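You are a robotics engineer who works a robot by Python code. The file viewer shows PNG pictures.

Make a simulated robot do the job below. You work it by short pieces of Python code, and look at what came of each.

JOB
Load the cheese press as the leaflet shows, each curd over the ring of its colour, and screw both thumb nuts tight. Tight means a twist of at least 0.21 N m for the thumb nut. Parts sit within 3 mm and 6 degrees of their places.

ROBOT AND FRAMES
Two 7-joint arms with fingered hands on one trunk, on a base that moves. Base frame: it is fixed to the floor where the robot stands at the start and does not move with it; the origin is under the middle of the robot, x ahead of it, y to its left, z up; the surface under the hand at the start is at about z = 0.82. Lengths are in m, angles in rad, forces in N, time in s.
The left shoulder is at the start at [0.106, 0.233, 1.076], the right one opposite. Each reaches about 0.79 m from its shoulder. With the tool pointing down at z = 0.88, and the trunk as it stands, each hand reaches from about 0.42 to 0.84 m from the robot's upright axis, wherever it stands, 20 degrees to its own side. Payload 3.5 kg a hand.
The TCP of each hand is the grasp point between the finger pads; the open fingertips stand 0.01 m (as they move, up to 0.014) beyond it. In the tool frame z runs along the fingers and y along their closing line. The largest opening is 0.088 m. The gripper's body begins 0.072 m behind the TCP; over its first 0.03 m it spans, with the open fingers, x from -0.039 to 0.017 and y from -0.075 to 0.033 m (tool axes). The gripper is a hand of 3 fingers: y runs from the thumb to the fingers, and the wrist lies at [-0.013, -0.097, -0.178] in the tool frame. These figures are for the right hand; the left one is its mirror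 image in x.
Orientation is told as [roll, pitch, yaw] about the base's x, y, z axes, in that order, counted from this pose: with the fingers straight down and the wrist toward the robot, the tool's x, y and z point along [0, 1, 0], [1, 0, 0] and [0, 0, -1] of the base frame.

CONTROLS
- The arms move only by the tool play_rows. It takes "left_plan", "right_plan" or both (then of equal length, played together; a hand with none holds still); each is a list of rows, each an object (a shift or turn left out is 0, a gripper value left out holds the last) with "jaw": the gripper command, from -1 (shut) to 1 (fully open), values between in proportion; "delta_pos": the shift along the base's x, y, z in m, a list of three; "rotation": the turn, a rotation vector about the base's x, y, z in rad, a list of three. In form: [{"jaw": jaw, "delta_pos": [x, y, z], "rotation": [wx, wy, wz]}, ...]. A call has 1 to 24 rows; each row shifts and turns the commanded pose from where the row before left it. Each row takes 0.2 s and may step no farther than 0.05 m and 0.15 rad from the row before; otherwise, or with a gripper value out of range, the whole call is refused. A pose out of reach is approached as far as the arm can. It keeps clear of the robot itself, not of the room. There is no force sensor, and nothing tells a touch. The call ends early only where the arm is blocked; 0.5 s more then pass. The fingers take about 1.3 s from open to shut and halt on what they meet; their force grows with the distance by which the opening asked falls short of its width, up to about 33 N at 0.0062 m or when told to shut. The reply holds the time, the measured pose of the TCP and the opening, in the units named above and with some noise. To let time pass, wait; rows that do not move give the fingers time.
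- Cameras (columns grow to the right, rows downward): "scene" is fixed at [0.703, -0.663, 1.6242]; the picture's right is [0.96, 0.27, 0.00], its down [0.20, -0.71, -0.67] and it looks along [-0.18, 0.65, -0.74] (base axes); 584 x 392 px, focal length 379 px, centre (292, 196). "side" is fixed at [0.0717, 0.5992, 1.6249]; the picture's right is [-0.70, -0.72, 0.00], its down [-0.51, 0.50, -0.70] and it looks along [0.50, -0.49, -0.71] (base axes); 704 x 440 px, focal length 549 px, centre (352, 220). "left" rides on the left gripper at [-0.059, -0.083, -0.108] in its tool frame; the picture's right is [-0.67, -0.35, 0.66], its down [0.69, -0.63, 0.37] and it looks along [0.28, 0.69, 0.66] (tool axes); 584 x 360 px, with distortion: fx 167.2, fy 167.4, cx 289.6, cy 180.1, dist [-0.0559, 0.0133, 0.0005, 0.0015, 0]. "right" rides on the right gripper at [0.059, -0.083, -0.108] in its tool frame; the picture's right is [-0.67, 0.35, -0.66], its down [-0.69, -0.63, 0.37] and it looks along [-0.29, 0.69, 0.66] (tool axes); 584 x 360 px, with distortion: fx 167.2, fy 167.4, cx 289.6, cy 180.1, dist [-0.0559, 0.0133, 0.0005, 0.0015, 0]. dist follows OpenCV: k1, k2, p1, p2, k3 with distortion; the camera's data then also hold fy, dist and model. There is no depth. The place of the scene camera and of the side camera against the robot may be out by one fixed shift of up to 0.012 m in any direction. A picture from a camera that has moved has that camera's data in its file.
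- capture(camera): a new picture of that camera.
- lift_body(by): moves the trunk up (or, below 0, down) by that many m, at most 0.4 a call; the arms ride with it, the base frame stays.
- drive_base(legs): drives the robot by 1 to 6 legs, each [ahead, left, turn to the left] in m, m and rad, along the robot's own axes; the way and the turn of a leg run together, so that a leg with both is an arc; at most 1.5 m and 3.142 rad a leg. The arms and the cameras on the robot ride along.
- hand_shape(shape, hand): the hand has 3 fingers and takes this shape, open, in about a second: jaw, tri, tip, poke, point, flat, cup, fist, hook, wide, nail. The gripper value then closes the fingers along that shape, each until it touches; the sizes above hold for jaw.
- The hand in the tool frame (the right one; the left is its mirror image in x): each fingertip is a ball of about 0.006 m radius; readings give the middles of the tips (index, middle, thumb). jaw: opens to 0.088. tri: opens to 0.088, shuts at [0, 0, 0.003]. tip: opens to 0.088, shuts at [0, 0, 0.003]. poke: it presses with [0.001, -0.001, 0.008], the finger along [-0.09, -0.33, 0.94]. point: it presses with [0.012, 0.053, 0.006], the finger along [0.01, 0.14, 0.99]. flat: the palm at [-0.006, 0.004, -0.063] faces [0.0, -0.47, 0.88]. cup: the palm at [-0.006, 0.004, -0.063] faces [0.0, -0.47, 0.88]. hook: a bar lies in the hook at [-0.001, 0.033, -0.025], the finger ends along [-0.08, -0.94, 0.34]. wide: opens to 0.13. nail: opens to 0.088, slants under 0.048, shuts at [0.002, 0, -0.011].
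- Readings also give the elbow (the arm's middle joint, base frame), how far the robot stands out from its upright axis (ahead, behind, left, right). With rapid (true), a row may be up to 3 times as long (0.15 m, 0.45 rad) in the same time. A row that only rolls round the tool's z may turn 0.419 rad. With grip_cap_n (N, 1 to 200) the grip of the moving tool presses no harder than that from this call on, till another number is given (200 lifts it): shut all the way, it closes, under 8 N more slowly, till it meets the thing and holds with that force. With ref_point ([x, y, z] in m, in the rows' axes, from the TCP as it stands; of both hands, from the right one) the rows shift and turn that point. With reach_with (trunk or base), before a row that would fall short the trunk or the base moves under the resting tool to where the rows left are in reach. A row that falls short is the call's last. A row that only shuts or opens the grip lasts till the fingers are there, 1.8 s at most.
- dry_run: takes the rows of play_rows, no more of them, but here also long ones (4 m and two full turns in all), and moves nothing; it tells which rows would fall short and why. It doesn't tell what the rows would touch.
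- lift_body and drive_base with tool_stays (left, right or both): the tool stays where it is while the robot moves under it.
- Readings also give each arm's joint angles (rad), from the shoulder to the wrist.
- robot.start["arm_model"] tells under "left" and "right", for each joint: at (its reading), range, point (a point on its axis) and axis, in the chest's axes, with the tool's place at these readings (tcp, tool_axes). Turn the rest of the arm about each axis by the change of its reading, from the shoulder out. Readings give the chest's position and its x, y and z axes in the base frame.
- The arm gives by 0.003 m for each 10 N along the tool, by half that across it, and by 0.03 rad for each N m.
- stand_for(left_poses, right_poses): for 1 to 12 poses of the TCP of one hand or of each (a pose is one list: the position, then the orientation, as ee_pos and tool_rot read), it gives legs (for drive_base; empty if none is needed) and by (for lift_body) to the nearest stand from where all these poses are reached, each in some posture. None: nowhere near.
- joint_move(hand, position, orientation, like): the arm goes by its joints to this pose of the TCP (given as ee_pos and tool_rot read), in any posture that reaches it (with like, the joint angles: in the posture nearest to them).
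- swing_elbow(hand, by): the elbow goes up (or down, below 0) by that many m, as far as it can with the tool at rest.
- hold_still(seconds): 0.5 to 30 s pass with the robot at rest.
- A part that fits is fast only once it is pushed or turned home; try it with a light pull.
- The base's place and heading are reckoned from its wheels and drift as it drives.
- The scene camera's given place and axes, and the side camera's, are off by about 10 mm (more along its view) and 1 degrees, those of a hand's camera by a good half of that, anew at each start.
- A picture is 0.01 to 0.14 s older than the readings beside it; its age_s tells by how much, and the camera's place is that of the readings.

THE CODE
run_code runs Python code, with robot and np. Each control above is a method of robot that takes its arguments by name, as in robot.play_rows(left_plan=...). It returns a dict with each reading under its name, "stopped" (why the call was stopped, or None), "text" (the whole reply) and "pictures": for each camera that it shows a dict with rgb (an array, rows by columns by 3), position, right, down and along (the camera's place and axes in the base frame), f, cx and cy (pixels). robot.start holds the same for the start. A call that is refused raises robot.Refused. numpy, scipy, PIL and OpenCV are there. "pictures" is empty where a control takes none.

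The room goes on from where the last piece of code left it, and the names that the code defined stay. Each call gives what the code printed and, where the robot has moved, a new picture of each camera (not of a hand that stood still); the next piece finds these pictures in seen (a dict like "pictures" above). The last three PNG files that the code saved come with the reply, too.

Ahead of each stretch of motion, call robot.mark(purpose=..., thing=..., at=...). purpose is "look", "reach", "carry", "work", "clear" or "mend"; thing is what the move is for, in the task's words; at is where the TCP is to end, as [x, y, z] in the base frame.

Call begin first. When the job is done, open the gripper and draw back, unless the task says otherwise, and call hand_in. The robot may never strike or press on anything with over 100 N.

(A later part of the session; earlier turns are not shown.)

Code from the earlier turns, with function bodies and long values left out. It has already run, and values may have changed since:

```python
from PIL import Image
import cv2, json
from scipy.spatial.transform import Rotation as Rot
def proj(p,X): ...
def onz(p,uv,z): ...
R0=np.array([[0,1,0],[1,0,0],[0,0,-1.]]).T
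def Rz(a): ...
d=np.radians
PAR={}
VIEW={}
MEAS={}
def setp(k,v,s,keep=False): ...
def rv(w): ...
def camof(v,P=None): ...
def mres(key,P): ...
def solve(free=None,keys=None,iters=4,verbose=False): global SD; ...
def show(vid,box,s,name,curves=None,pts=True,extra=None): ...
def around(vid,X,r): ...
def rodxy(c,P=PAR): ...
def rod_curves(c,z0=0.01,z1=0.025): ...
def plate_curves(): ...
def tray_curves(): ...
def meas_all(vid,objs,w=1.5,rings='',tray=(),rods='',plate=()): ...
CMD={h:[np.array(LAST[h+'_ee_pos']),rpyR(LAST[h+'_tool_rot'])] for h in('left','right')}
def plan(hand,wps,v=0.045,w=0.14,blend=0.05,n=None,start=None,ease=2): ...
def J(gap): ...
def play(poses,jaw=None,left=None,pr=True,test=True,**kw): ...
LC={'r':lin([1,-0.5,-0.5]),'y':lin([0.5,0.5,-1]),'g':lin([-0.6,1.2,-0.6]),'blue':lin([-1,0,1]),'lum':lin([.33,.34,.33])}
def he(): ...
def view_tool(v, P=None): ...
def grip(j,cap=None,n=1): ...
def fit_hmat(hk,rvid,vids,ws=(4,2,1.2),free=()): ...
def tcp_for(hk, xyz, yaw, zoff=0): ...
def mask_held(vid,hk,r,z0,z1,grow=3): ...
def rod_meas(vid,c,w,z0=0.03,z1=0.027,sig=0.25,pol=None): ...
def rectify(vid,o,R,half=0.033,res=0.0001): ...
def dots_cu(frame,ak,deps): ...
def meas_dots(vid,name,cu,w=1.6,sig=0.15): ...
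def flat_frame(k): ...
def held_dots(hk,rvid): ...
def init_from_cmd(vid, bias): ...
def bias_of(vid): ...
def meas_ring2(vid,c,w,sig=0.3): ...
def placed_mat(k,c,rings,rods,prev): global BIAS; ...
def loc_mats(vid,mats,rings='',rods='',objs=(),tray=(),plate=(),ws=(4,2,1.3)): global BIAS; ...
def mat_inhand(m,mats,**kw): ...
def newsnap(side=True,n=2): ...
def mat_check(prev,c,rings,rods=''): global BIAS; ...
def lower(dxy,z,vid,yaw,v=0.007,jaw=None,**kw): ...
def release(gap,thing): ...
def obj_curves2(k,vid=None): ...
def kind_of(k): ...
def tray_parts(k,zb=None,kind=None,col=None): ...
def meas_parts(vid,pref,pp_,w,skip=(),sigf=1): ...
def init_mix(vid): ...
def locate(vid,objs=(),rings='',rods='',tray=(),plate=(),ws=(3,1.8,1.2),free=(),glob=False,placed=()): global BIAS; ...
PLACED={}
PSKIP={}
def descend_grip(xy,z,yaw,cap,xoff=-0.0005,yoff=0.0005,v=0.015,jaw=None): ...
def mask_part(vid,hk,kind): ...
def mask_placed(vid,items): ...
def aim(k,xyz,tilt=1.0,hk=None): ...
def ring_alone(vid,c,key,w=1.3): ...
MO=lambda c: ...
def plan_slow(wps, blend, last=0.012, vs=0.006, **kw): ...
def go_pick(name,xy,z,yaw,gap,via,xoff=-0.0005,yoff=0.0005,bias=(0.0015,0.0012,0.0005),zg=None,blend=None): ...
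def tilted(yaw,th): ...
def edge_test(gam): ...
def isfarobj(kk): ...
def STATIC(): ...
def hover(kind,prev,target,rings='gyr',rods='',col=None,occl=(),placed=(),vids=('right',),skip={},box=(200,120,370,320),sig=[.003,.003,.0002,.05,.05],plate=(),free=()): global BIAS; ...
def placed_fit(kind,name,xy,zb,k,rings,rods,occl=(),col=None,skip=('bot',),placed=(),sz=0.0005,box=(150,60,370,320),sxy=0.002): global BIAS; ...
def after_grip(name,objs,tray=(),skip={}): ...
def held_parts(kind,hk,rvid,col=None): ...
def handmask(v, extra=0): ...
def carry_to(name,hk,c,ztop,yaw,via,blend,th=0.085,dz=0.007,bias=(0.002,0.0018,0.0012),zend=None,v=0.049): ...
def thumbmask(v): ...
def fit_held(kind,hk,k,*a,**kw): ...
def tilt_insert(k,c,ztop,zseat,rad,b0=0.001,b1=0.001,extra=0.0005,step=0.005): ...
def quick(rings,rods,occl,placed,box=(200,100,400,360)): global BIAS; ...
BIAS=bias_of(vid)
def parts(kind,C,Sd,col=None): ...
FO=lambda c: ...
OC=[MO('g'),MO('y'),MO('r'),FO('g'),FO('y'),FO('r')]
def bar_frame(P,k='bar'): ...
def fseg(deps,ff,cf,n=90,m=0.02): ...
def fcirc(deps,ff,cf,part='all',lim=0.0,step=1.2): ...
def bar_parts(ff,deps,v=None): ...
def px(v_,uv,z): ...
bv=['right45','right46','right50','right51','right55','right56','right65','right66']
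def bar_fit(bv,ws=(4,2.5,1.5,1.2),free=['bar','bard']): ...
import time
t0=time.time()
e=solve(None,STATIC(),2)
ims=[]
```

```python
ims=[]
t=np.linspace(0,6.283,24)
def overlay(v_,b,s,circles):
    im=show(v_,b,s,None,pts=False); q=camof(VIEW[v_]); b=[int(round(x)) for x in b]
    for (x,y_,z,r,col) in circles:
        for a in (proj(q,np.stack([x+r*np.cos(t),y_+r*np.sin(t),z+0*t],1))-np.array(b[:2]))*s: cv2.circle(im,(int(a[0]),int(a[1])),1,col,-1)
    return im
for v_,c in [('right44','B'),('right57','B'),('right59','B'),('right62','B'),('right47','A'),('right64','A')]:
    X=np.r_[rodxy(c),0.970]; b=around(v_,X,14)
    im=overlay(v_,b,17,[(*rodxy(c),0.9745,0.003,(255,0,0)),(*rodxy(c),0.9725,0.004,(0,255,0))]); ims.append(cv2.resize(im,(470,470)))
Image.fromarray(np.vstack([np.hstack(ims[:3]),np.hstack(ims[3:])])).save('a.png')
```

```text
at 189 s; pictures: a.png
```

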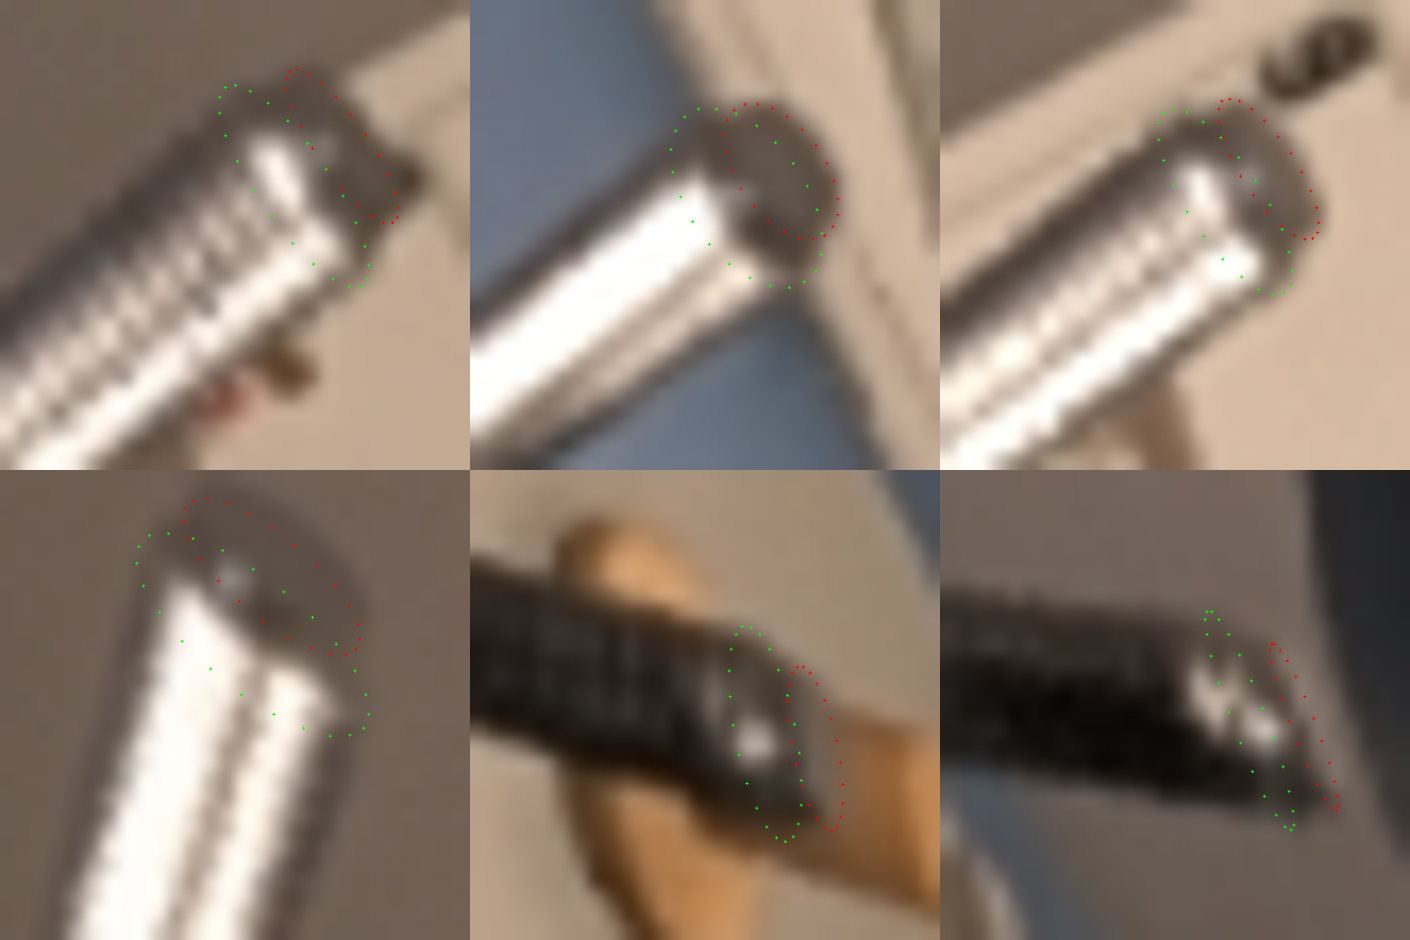

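```python
ZROD=0.9745
ob,Rb=bar_frame(PAR); Rg=Rz(PAR['bar'][5])@rv([PAR['bar'][3],0,0])
p=CMD['right'][0]
Tg=ob+Rg@[-0.0007,0.001,-0.0035]; print(Tg)
robot.mark(purpose='reach',thing='bar',at=[float(x) for x in Tg])
H=Tg+Rg@[0,0,0.028]-np.array([0.001,0.0015,0.001])
a=plan('right',[((p[0]+0.003,p[1]+0.002,1.008),d(-3)),((0.555,0.10,1.008),d(-3)),(H+[0,0.002,0.05],Rg),(H,Rg)],blend=[0.03,0.05,0.04],ease=3)
r=play(a,[None]*4+[J(0.054)]*(len(a)-4))
k=newsnap(); vid='right'+k; init_mix(vid); print(k)
def bar_locate(vid,objs=(),tray=(),ws=(3,1.8,1.2),free=()):
    global BIAS
    for w in ws:
        meas_parts(vid,'bar',bar_parts(bar_frame,['bar'],VIEW[vid]),w)
        for k_ in objs: meas_parts(vid,k_,tray_parts(k_),w)
        meas_all(vid,(),w,tray=tray)
        e=solve(['v_'+vid]+list(free),iters=3)
    BIAS=bias_of(vid); print(vid,round(e,3),'tcp',view_tool(vid)[0],'bias',BIAS)
bar_locate(vid,['sp1','sp2'],tray=list(tray_curves()))
show(vid,(0,0,480,360),2.6,'a.png')
```

```text
[ 0.5379 -0.1621  0.8422]
t 193.0 stop None pos [ 0.5372 -0.1614  0.8721] rot [-0.028  0.003 -0.046] gap 0.0552 
   tips [[0.0038, 0.0335, 0.0029], [-0.0087, 0.0326, 0.0048], [-0.0013, -0.0333, 0.0029]] q [1.682, 1.923, -1.681, 2.236, -2.409, 1.026, -2.217]
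   err mm [0.2194 1.2236 2.9263] rot [ 0.006   0.0027 -0.0015]
71
right71 0.1 tcp [ 0.5369 -0.1616  0.8722] bias [-0.0001  0.001   0.003   0.0065  0.0036 -0.0016]
at 193 s; pictures: scene, right, side, a.png
```

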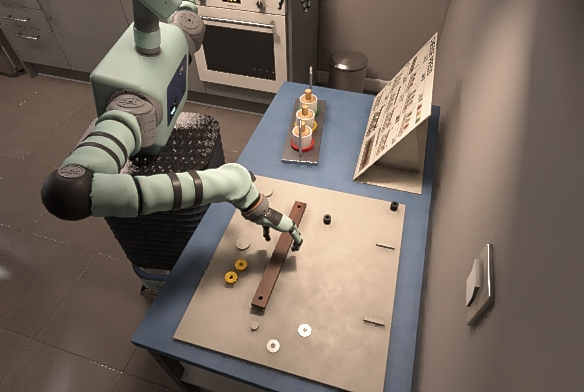

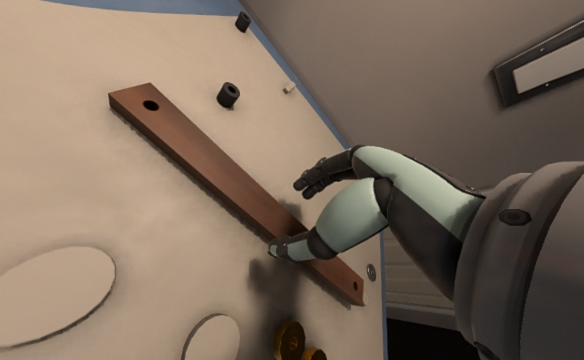

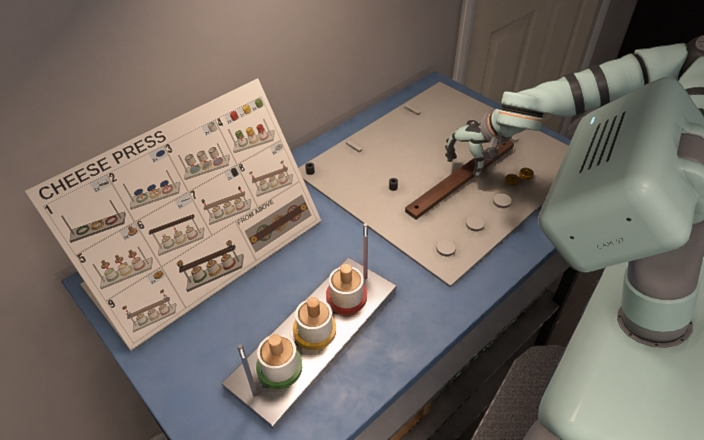

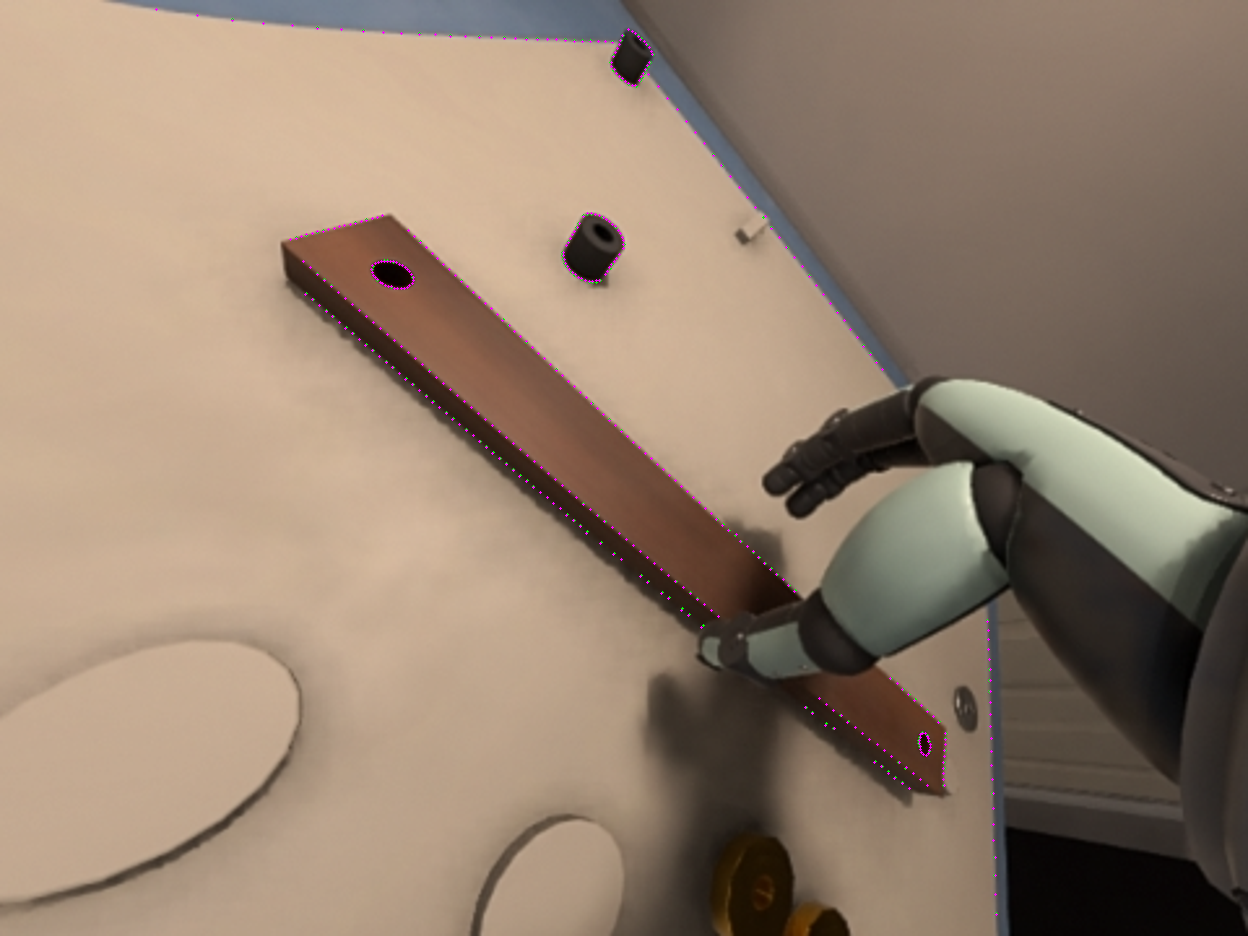

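```python
T=Tg-np.array([0.0005,0.0015,0.0024])
r=play(plan('right',[(T,Rg)],v=0.015,ease=1),J(0.046))
r=grip(-1,25)
k=newsnap(); vid='right'+k; init_mix(vid); print(k)
def set_hbar(hk,vid,o,R,sig):
    T,Rt=view_tool(vid); setp(hk,np.r_[Rt.T@(o-T),Rot.from_matrix(Rt.T@R@R0.T).as_rotvec()],sig)
def hbar_frame(P,hk,vid):
    T,R=view_tool(vid,P); h=P[hk]; return T+R@h[:3], R@rv(h[3:])@R0
def fit_hbar(hk,k,ws=(4,2.5,1.5,1.2),vids=('right',),skip=()):
    vid='right'+k; ff=lambda P:hbar_frame(P,hk,vid); v=VIEW[vid]; m=v['mask']; handmask(v)
    for w in ws:
        for c in vids: meas_parts(c+k,'hb',bar_parts(ff,[hk,'v_'+vid],VIEW[c+k]),w if c=='right' else min(w,1.5),skip=skip,sigf=1 if c=='right' else 2)
        e=solve([hk],iters=3)
    v['mask']=m
    o,R=ff(PAR); print(hk,round(e,3),PAR[hk],SD[hk],'\n  o',o,'R',Rot.from_matrix(R).as_rotvec()); return o,R
def mask_bar(vid,o,R,grow=0.002):
    v=VIEW[vid]; B=PAR['bard']; q=camof(v); m=np.zeros(v['img'].shape[:2],np.uint8); ys=np.linspace(-B[1]-grow,B[1]+grow,17)
    for y0,y1 in zip(ys[:-1],ys[1:]):
        pts=o+np.array([[s*(B[0]+grow),y_,z] for s in(1,-1) for y_ in(y0,y1) for z in(grow,-B[2]-grow)])@R.T
        dd=pts-q['position']
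        if ((dd@q['R'][:,2])/np.linalg.norm(dd,axis=1)).min()<0.3: continue
        cv2.fillConvexPoly(m,cv2.convexHull(np.round(proj(q,pts)-0.5).astype(np.int32)),1)
    v['mask']=(m>0)|v['mask']
ob,Rb=bar_frame(PAR); mask_bar(vid,ob,Rb)
locate(vid,['sp1','sp2'],tray=list(tray_curves()))
hk='h'+k; set_hbar(hk,vid,ob,Rb,[.003,.003,.001,.03,.03,.03]); print('before',PAR[hk],ob,Rot.from_matrix(Rb).as_rotvec())
o,R=fit_hbar(hk,k)
show(vid,(0,0,480,360),2.6,'a.png')
```

```text
t 194.0 stop None pos [ 0.537  -0.1614  0.8408] rot [-0.028  0.003 -0.046] gap 0.0467 
   tips [[0.0047, 0.0298, 0.0033], [-0.0089, 0.0287, 0.0033], [0.0006, -0.0284, 0.0031]] q [1.613, 1.88, -1.712, 2.222, -2.506, 0.965, -2.103]
   err mm [-0.4385  2.1703  1.0103] rot [ 0.006   0.0027 -0.0015]
t 195.5 stop None pos [ 0.5362 -0.1622  0.8429] rot [-0.028  0.003 -0.046] gap 0.0239 
   tips [[0.0029, 0.0184, 0.0024], [-0.009, 0.018, 0.0029], [0.0007, -0.0203, 0.0019]] q [1.611, 1.88, -1.714, 2.222, -2.51, 0.963, -2.1]
72
right72 0.088 tcp [ 0.5366 -0.1622  0.8411] bias [-0.0009  0.0013  0.0014  0.006   0.0027 -0.0035]
before [-0.0008  0.002  -0.0046  0.0013 -0.0059 -0.0034] [ 0.5386 -0.163   0.8457] [-0.0337  0.0051 -0.0446]
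h72 0.093 [-0.0009  0.0004 -0.0044  0.0018 -0.0054  0.0133] [0.0003 0.0001 0.0001 0.0042 0.0017 0.0015] 
  o [ 0.5369 -0.1631  0.8456] R [-0.0333  0.0054 -0.0613]
at 195 s; pictures: scene, right, side, a.png
```

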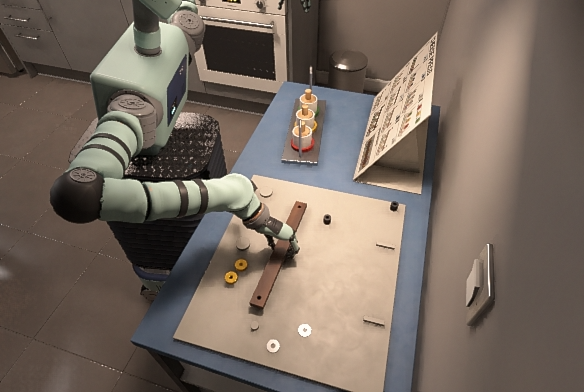

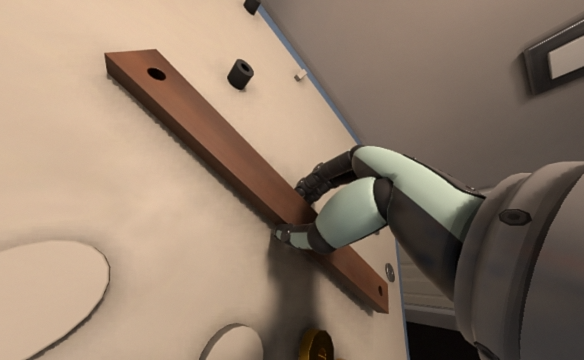

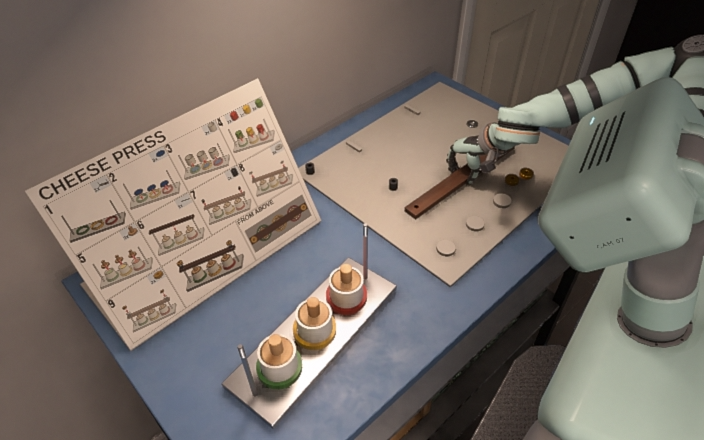

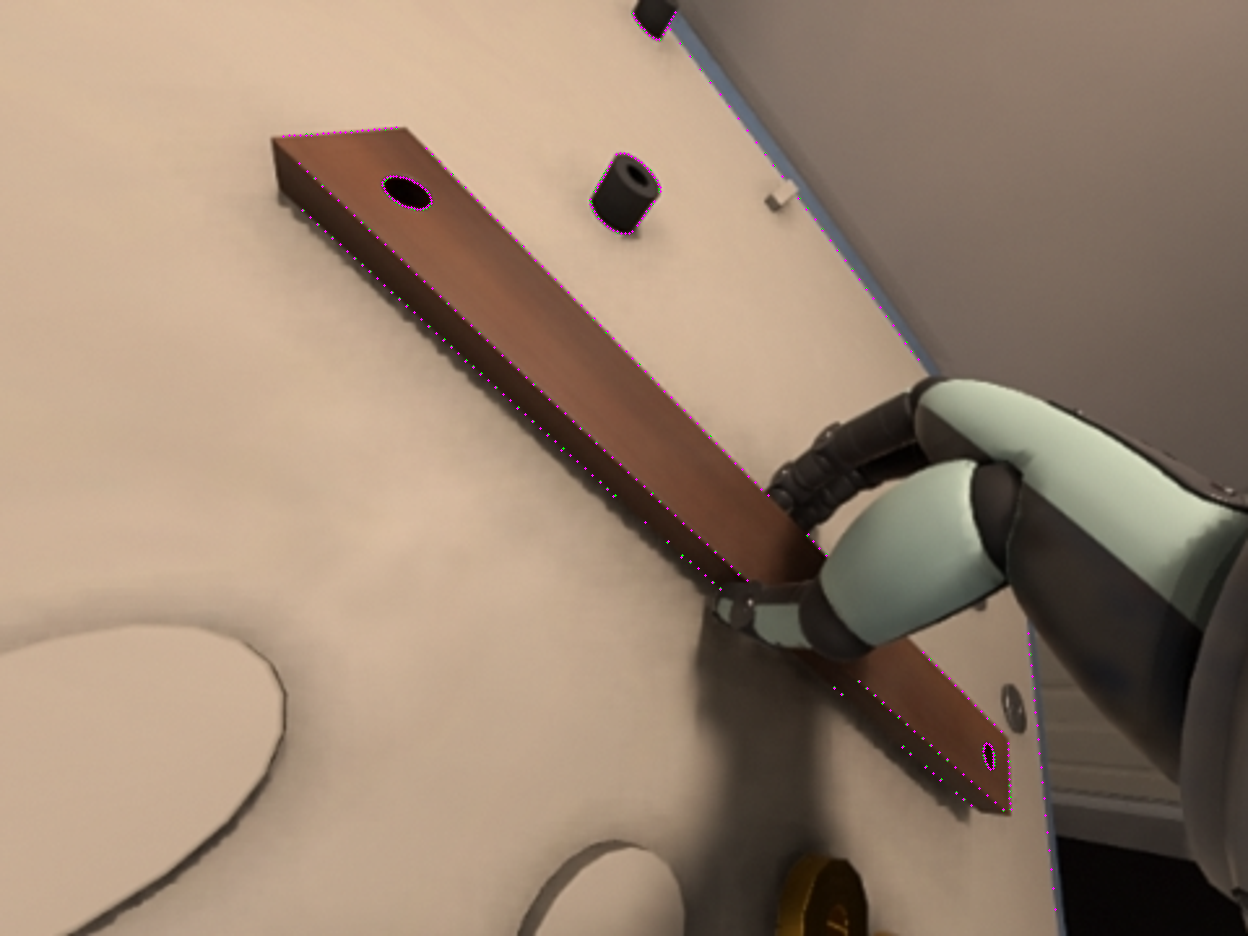

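```python
def bar_tcp(hk,o,R):
    h=PAR[hk]; Rt=R@R0.T@rv(h[3:]).T      # true tool axes
    return np.array(o)-Rt@h[:3], Rt@R0.T
yb=PAR['press'][2]-np.pi/2; C=PAR['press'][:2]
T,Rt=bar_tcp(hk,np.r_[C,ZROD+0.0135+0.018],Rz(yb)@rv([-0.018,0,0]))
T=T-np.array([0.0005,0.002,0.001]); Rt=rv([0.005,0.001,-0.004]).T@Rt
print(T,Rot.from_matrix(Rt).as_rotvec())
robot.mark(purpose='carry',thing='bar',at=[float(T[0]),float(T[1]),0.93])
p,Rc=CMD['right']
a=plan('right',[(p+[0,0,0.012],Rc)],v=0.006,ease=1)
b=plan('right',[(p+[-0.003,0.01,0.185],Rc),(T+[0.002,-0.01,0.03],Rt),(T,Rt)],blend=[0.09,0.03],ease=3,v=0.042,start=a[-1])
r=play(a[-2:]+b if len(a)<=2 else a+b); print(len(a),len(b))
def bar_hover(prev,sig=[.003,.003,.002,.05,.05,.05],ws=(5,3,1.8,1.2),placed=('Fg','Fy','Fr'),z1=0.03):
    global BIAS
    k=newsnap(); vid='right'+k; init_mix(vid); hk='h'+k; setp(hk,PAR[prev],sig)
    o,R=fit_hbar(hk,k,ws=ws)
    mask_bar(vid,o,R,0.001); m=VIEW[vid]['mask']; mask_placed(vid,OC); m2=VIEW[vid]['mask']
    for w in (3,1.8,1.2):
        VIEW[vid]['mask']=m2
        for c in 'gyr': meas_ring2(vid,c,w)
        for c in 'AB': rod_meas(vid,c,w,z1=0.003)
        meas_all(vid,(),w,plate=list(plate_curves()))
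        VIEW[vid]['mask']=m
        for k_ in placed: meas_parts(vid,k_,PLACED[k_](),w,skip=PSKIP.get(k_,()))
        e=solve(['v_'+vid],iters=3)
    BIAS=bias_of(vid); print(vid,round(e,3),'tcp',view_tool(vid)[0],SD['v_'+vid],'bias',BIAS)
    o,R=hbar_frame(PAR,hk,vid); B=PAR['bard']
    for c,s in(('B',1),('A',-1)):
        X=o+R@[0,s*B[3],-B[2]]; print('  hole',c,'off mm',(X[:2]-rodxy(c))*1000,'over top',(X[2]-ZROD)*1000,[(kk[1],len(MEAS[kk]['t']),float(np.median(mres(kk,PAR)).round(2))) for kk in MEAS if kk[0]==vid and kk[1].startswith('rod'+c)])
    print('  R',Rot.from_matrix(Rz(-yb)@R).as_rotvec())
    show(vid,(60,0,440,360),3.2,'a.png')
    a=show('side'+k,around('side'+k,np.r_[rodxy('B'),0.98],30),9,None); b=show('side'+k,around('side'+k,np.r_[rodxy('A'),0.98],30),9,None)
    c=show('scene'+k,around('scene'+k,np.r_[rodxy('B'),0.98],30),9,None); e=show('scene'+k,around('scene'+k,np.r_[rodxy('A'),0.98],30),9,None)
    rs=lambda x:cv2.resize(x,(540,540))
    Image.fromarray(np.vstack([np.hstack([rs(a),rs(b)]),np.hstack([rs(c),rs(e)])])).save('b.png')
    return k
k=bar_hover(hk)
```

```text
[0.4767 0.3101 1.0006] [-0.0175 -0.0031  0.1486]
t 200.4 stop None pos [0.4758 0.3125 1.0026] rot [-0.014  0.001  0.143] gap 0.0209 
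   tips [[0.0049, 0.0165, 0.004], [-0.0104, 0.0163, 0.0029], [0.0009, -0.0212, 0.0028]] q [2.21, 0.538, -1.438, 1.705, -2.379, 1.838, -2.025]
   err mm [-0.8734  2.4279  2.0313] rot [ 0.0032  0.0033 -0.0056]
4 18
h73 0.483 [-0.0015  0.0007 -0.0029 -0.0125 -0.0053  0.008 ] [0.0007 0.0002 0.0002 0.0083 0.0037 0.003 ] 
  o [0.4777 0.3111 1.0056] R [-0.0187 -0.0135  0.1342]
right73 0.283 tcp [0.4773 0.3134 1.0041] [0.0002 0.0002 0.0002 0.0007 0.0008 0.0005] bias [ 0.0006  0.0033  0.0035  0.0012  0.001  -0.0073]
  hole B off mm [0.4669 0.5198] over top 16.26098788663699 [('rodB1', 20, -0.02), ('rodB-1', 28, 0.01)]
  hole A off mm [0.9881 0.6259] over top 22.291615076949324 [('rodA1', 37, -0.15), ('rodA-1', 33, 0.0)]
  R [-0.0215 -0.0137  0.002 ]
at 200 s; pictures: scene, right, side, a.png, b.png
```

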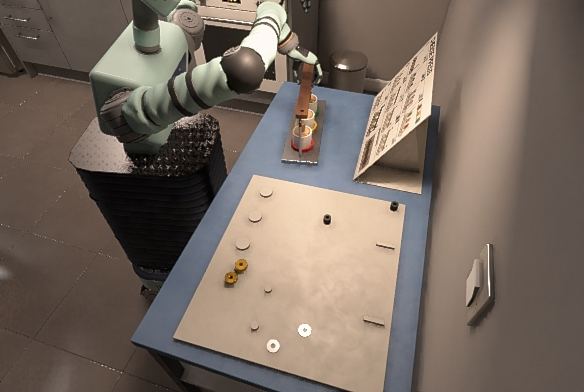

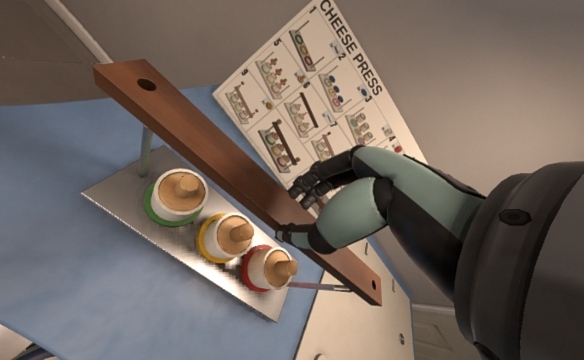

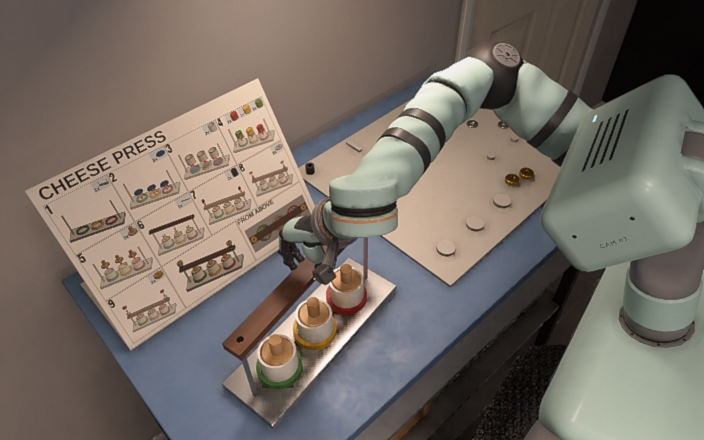

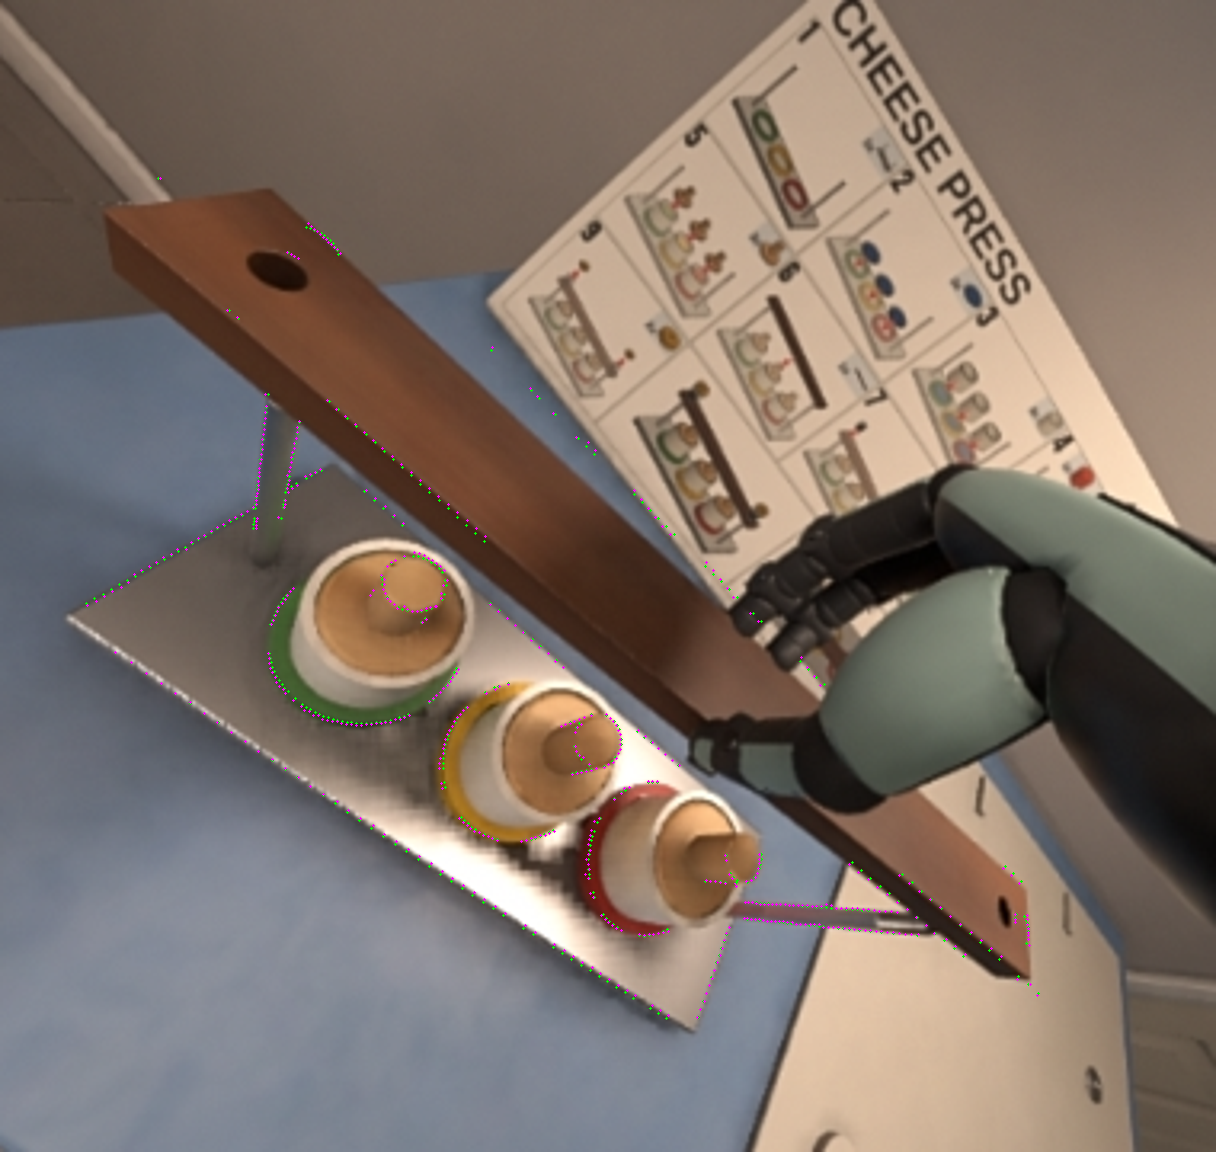

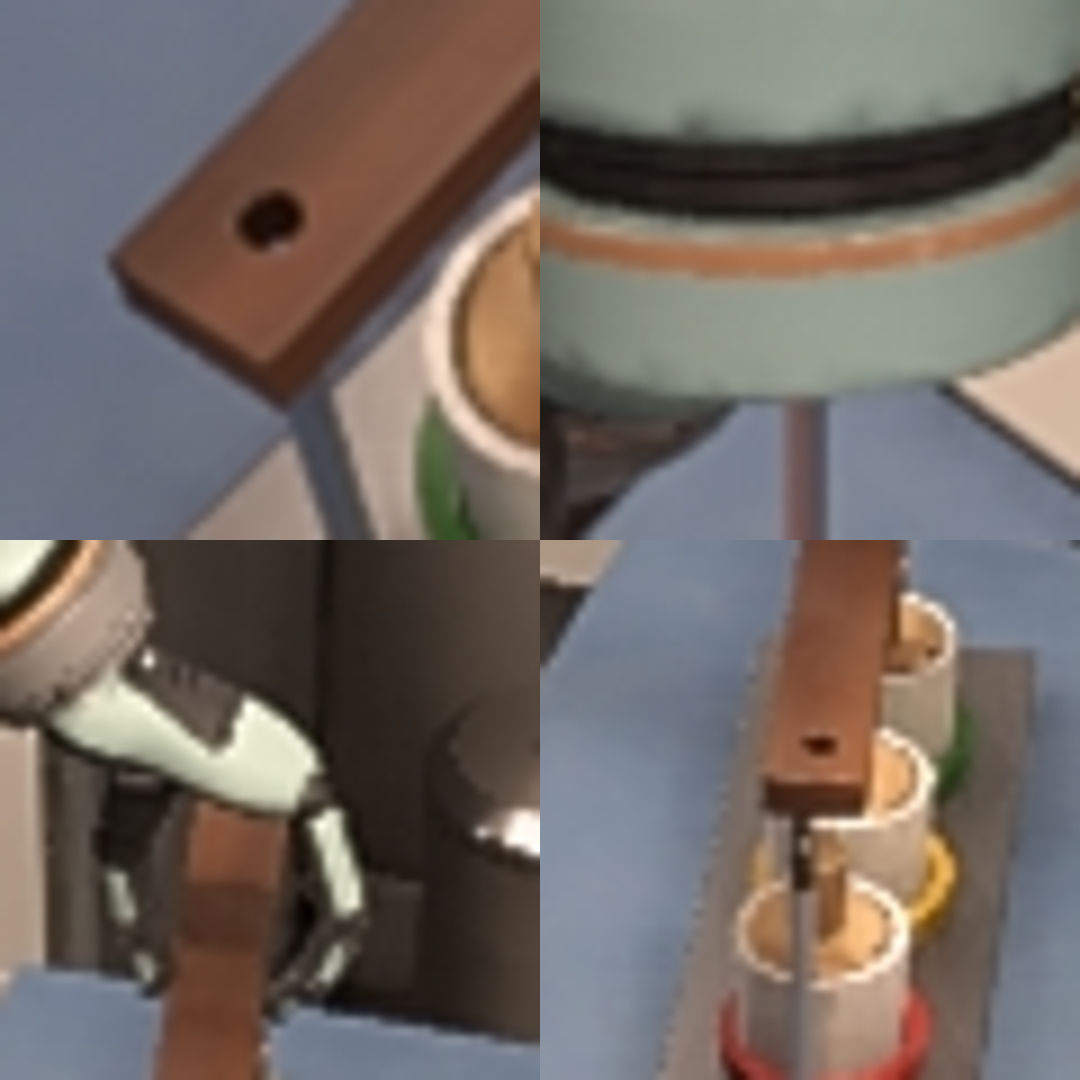

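```python
from scipy.optimize import least_squares
vid='right'+k; hk='h'+k; B=PAR['bard']
P3=np.array([[-B[0],B[1],0],[B[0],B[1],0],[0,B[3],0],[-B[0],B[1],-B[2]],[0,-B[3],0],[-B[0],-B[1],0],[B[0],-B[1],0]])
UV=np.array([[93.1,65],[144.7,59.1],[146.6,84.7],[95.3,83.8],[373.8,284.7],[381.6,305.6],[380,278.8]])
def f(x):
    PAR[hk][:]=x; o,R=hbar_frame(PAR,hk,vid); return (proj(camof(VIEW[vid]),o+P3@R.T)-UV).ravel()
s=least_squares(f,PAR[hk].copy()); print(s.x,s.fun.round(1))
setp(hk,s.x,[.004,.004,.004,.1,.05,.05])
handmask(VIEW[vid])
k0=k
def bar_refit(k,ws=(2.5,1.5,1.2),placed=('Fg','Fy','Fr'),vids=('right',)):
    global BIAS
    vid='right'+k; hk='h'+k; handmask(VIEW[vid])
    o,R=fit_hbar(hk,k,ws=ws,vids=vids)
    mask_bar(vid,o,R,0.001); m=VIEW[vid]['mask']; mask_placed(vid,OC); m2=VIEW[vid]['mask']
    for w in (3,1.8,1.2):
        VIEW[vid]['mask']=m2
        for c in 'gyr': meas_ring2(vid,c,w)
        for c in 'AB': rod_meas(vid,c,w,z1=0.003)
        meas_all(vid,(),w,plate=list(plate_curves()))
        VIEW[vid]['mask']=m
        for k_ in placed: meas_parts(vid,k_,PLACED[k_](),w,skip=PSKIP.get(k_,()))
        e=solve(['v_'+vid],iters=3)
    BIAS=bias_of(vid); print(vid,round(e,3),'tcp',view_tool(vid)[0],SD['v_'+vid],'bias',BIAS)
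    bar_rep(k)
def bar_rep(k):
    vid='right'+k; hk='h'+k
    o,R=hbar_frame(PAR,hk,vid); B=PAR['bard']
    for c,s in(('B',1),('A',-1)):
        X=o+R@[0,s*B[3],-B[2]]; print('  hole',c,'off mm',(X[:2]-rodxy(c))*1000,'over top',(X[2]-ZROD)*1000,[(kk[1],len(MEAS[kk]['t']),float(np.median(mres(kk,PAR)).round(2))) for kk in MEAS if kk[0]==vid and kk[1].startswith('rod'+c)])
    print('  R',Rot.from_matrix(Rz(-yb)@R).as_rotvec(),[(kk[1],len(MEAS[kk]['t']),float(np.median(mres(kk,PAR)).round(2))) for kk in MEAS if kk[0]==vid and kk[1].startswith('hb')])
    show(vid,(60,0,440,360),3.2,'a.png')
    cv=[c for c,_ in bar_parts(lambda P:hbar_frame(P,hk,vid),[]).values()]+[c for cc in 'AB' for c in rod_curves(cc,0.03,0.0).values()]
    rs=lambda x:cv2.resize(x,(540,540))
    ims=[rs(show(cam+k,around(cam+k,np.r_[rodxy(c),o[2]-0.02],30),9,None,curves=cv,pts=False)) for cam,c in(('side','B'),('scene','A'))]
    Image.fromarray(np.hstack(ims)).save('b.png')
bar_refit(k)
```

```text
[ 0.0001  0.0006  0.0037  0.0418 -0.0081 -0.0263] [-0.5  0.2  0.1  0.1  0.4 -0.1  0.2 -0.2 -0.5  0.   0.3  0.9  0.1 -1.1]
h73 0.096 [-0.0013 -0.      0.0028  0.0344 -0.0015 -0.0332] [0.0003 0.0001 0.0001 0.0046 0.0017 0.0015] 
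  o [0.4775 0.3121 1.0013] R [-0.0201  0.0324  0.1742]
right73 0.154 tcp [0.4773 0.3134 1.0042] [0.0002 0.0002 0.0002 0.0007 0.0008 0.0005] bias [ 0.0006  0.0033  0.0036  0.0017  0.001  -0.0074]
  hole B off mm [-6.5826 -0.4413] over top 11.339831196813922 [('rodB1', 19, -0.03), ('rodB-1', 26, -0.02)]
  hole A off mm [5.3734 1.4115] over top 16.02581370749412 [('rodA1', 37, -0.13), ('rodA-1', 33, 0.02)]
  R [-0.0174  0.0335  0.0429] [('hbL1', 71, -0.01), ('hbE1', 22, 0.04), ('hbH1', 41, -0.1), ('hbL-1', 75, -0.03), ('hbE-1', 12, -0.03), ('hbH-1', 18, -0.18), ('hbB-1', 77, 0.12)]
at 200 s; pictures: a.png, b.png
```

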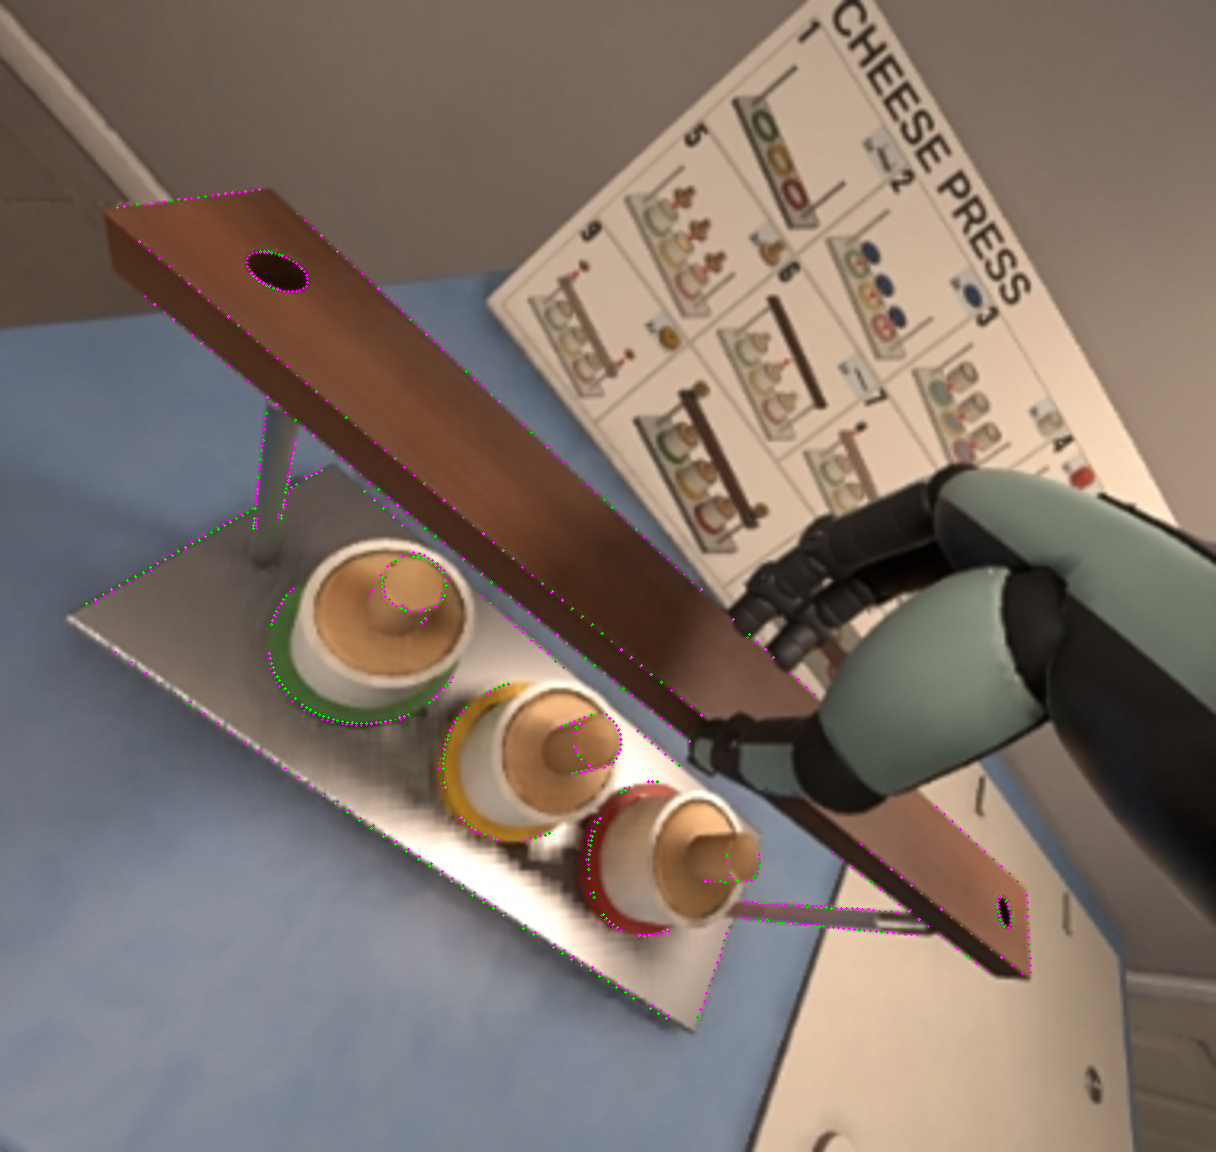

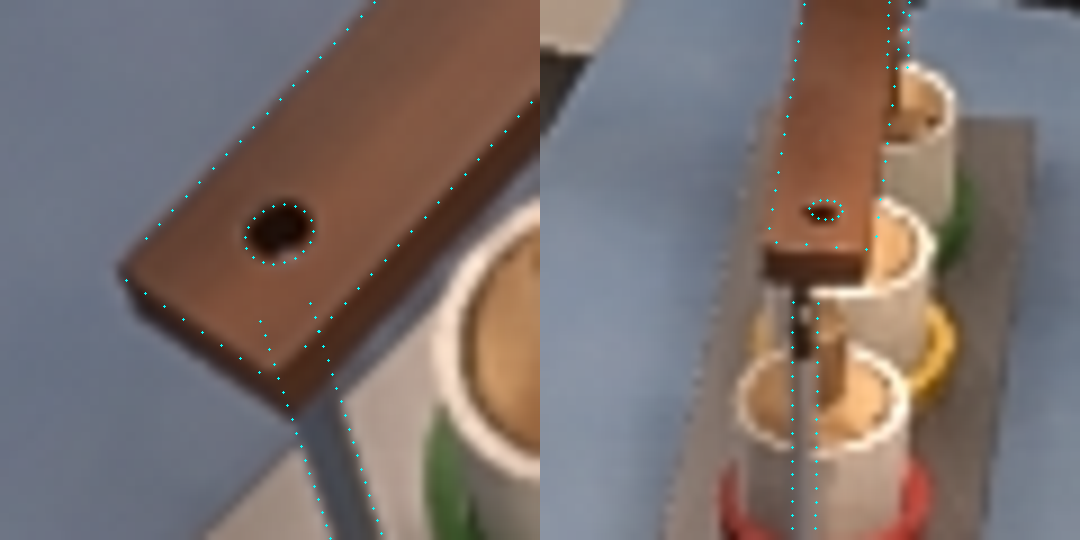

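```python
prev='h'+k
k=newsnap(side=False,n=1); vid='right'+k; init_mix(vid); setp('h'+k,PAR[prev],[.004,.004,.004,.1,.05,.05])
o,R=fit_hbar('h'+k,k,ws=(2.5,1.5,1.2))
print(VIEW['right73']['reading'].get('time_s'),VIEW[vid]['reading'].get('time_s'),VIEW[vid]['reading']['right_fingertips'],VIEW[vid]['reading']['right_finger_gap'])
ims=[show(v_,(255,155,345,265),7,None,pts=False) for v_ in('right72','right73')]
Image.fromarray(np.hstack(ims)).save('a.png')
```

```text
h74 0.093 [-0.0013  0.      0.0028  0.0341 -0.0014 -0.0332] [0.0003 0.0001 0.0001 0.0046 0.0017 0.0015] 
  o [0.477  0.311  0.9998] R [-0.0182  0.0337  0.1752]
200.4 200.4 [[0.0049, 0.0165, 0.004], [-0.0104, 0.0163, 0.0029], [0.0009, -0.0212, 0.0028]] 0.0209
at 200 s; pictures: a.png
```

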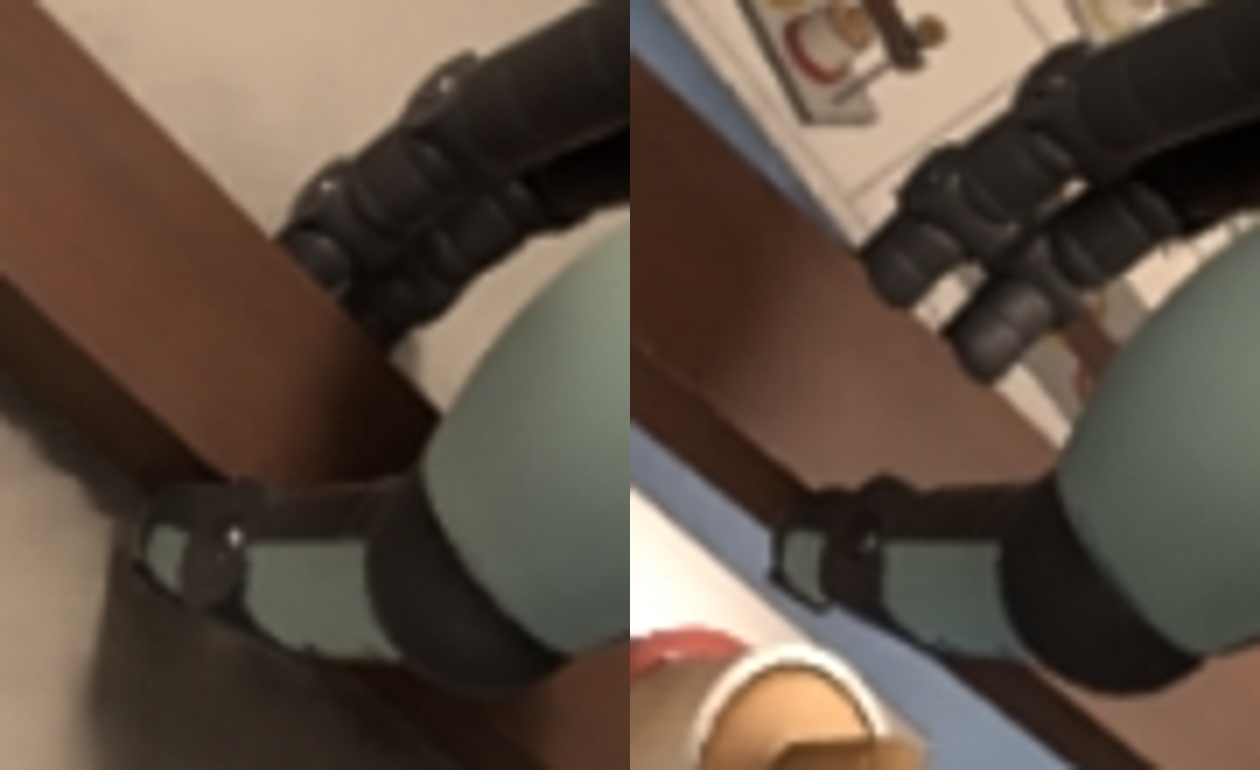

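```python
k='73'
def bar_aim(k,zc,pitch,dxy=(0,0),dyaw=0,roll=0.0):
    # zc: height of the middle of the bar's underside
    vid='right'+k; o,R=hbar_frame(PAR,'h'+k,vid); T,_=view_tool(vid); c=VIEW[vid]['cmd']; B=PAR['bard']
    Rn=Rz(yb+dyaw)@rv([pitch,0,0])@rv([0,roll,0]); Dl=Rn@R.T; ob=o+R@[0,0,-B[2]]
    return (np.r_[PAR['press'][:2]+dxy,zc]+Dl@(T-ob)-(T-c[0]), Dl@c[1])
tg=bar_aim(k,ZROD+0.004+0.0017,-0.012)
a=plan('right',[tg],v=0.005,w=0.025,ease=0); print(len(a),tg[0]-CMD['right'][0])
r=play(a,test=False,grip_cap_n=8)
prev='h'+k; k=newsnap(); vid='right'+k; init_mix(vid); setp('h'+k,PAR[prev],[.004,.004,.004,.1,.05,.05])
bar_refit(k,ws=(5,3,2,1.2))
```

```text
3 [ 0.0001 -0.0006 -0.008 ]
t 201.4 stop None pos [0.4758 0.3129 0.9955] rot [-0.009 -0.038  0.102] gap 0.024 
   tips [[0.0046, 0.0179, 0.0032], [-0.0106, 0.0181, 0.0028], [0.0008, -0.022, 0.0031]] q [2.21, 0.529, -1.445, 1.731, -2.44, 1.878, -1.97]
   err mm [-1.02    3.4699  2.8991] rot [ 0.0033 -0.0021 -0.0037]
h75 0.456 [-0.0056 -0.0023  0.0016  0.0131  0.0292 -0.0315] [0.0006 0.0002 0.0002 0.0099 0.0036 0.0029] 
  o [0.4743 0.3067 0.9935] R [ 0.0214 -0.0235  0.1344]
right75 0.297 tcp [0.4771 0.3124 0.9955] [0.0002 0.0002 0.0001 0.0007 0.0008 0.0004] bias [ 0.0003  0.003   0.0029  0.0024 -0.0006 -0.0039]
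  hole B off mm [-2.2846 -4.4639] over top 8.683078500184905 [('rodB1', 25, -0.04), ('rodB-1', 30, -0.03)]
  hole A off mm [-1.5597 -4.348 ] over top 3.5235086158257323 [('rodA1', 29, -0.01), ('rodA-1', 23, -0.13)]
  R [ 0.0184 -0.0234  0.0024] [('hbL1', 12, -0.07), ('hbE1', 7, -0.08), ('hbH1', 1, -0.02), ('hbL-1', 17, -0.01), ('hbE-1', 9, 0.03), ('hbH-1', 5, -0.02), ('hbB-1', 16, 0.2)]
at 201 s; pictures: scene, right, side, a.png, b.png
```

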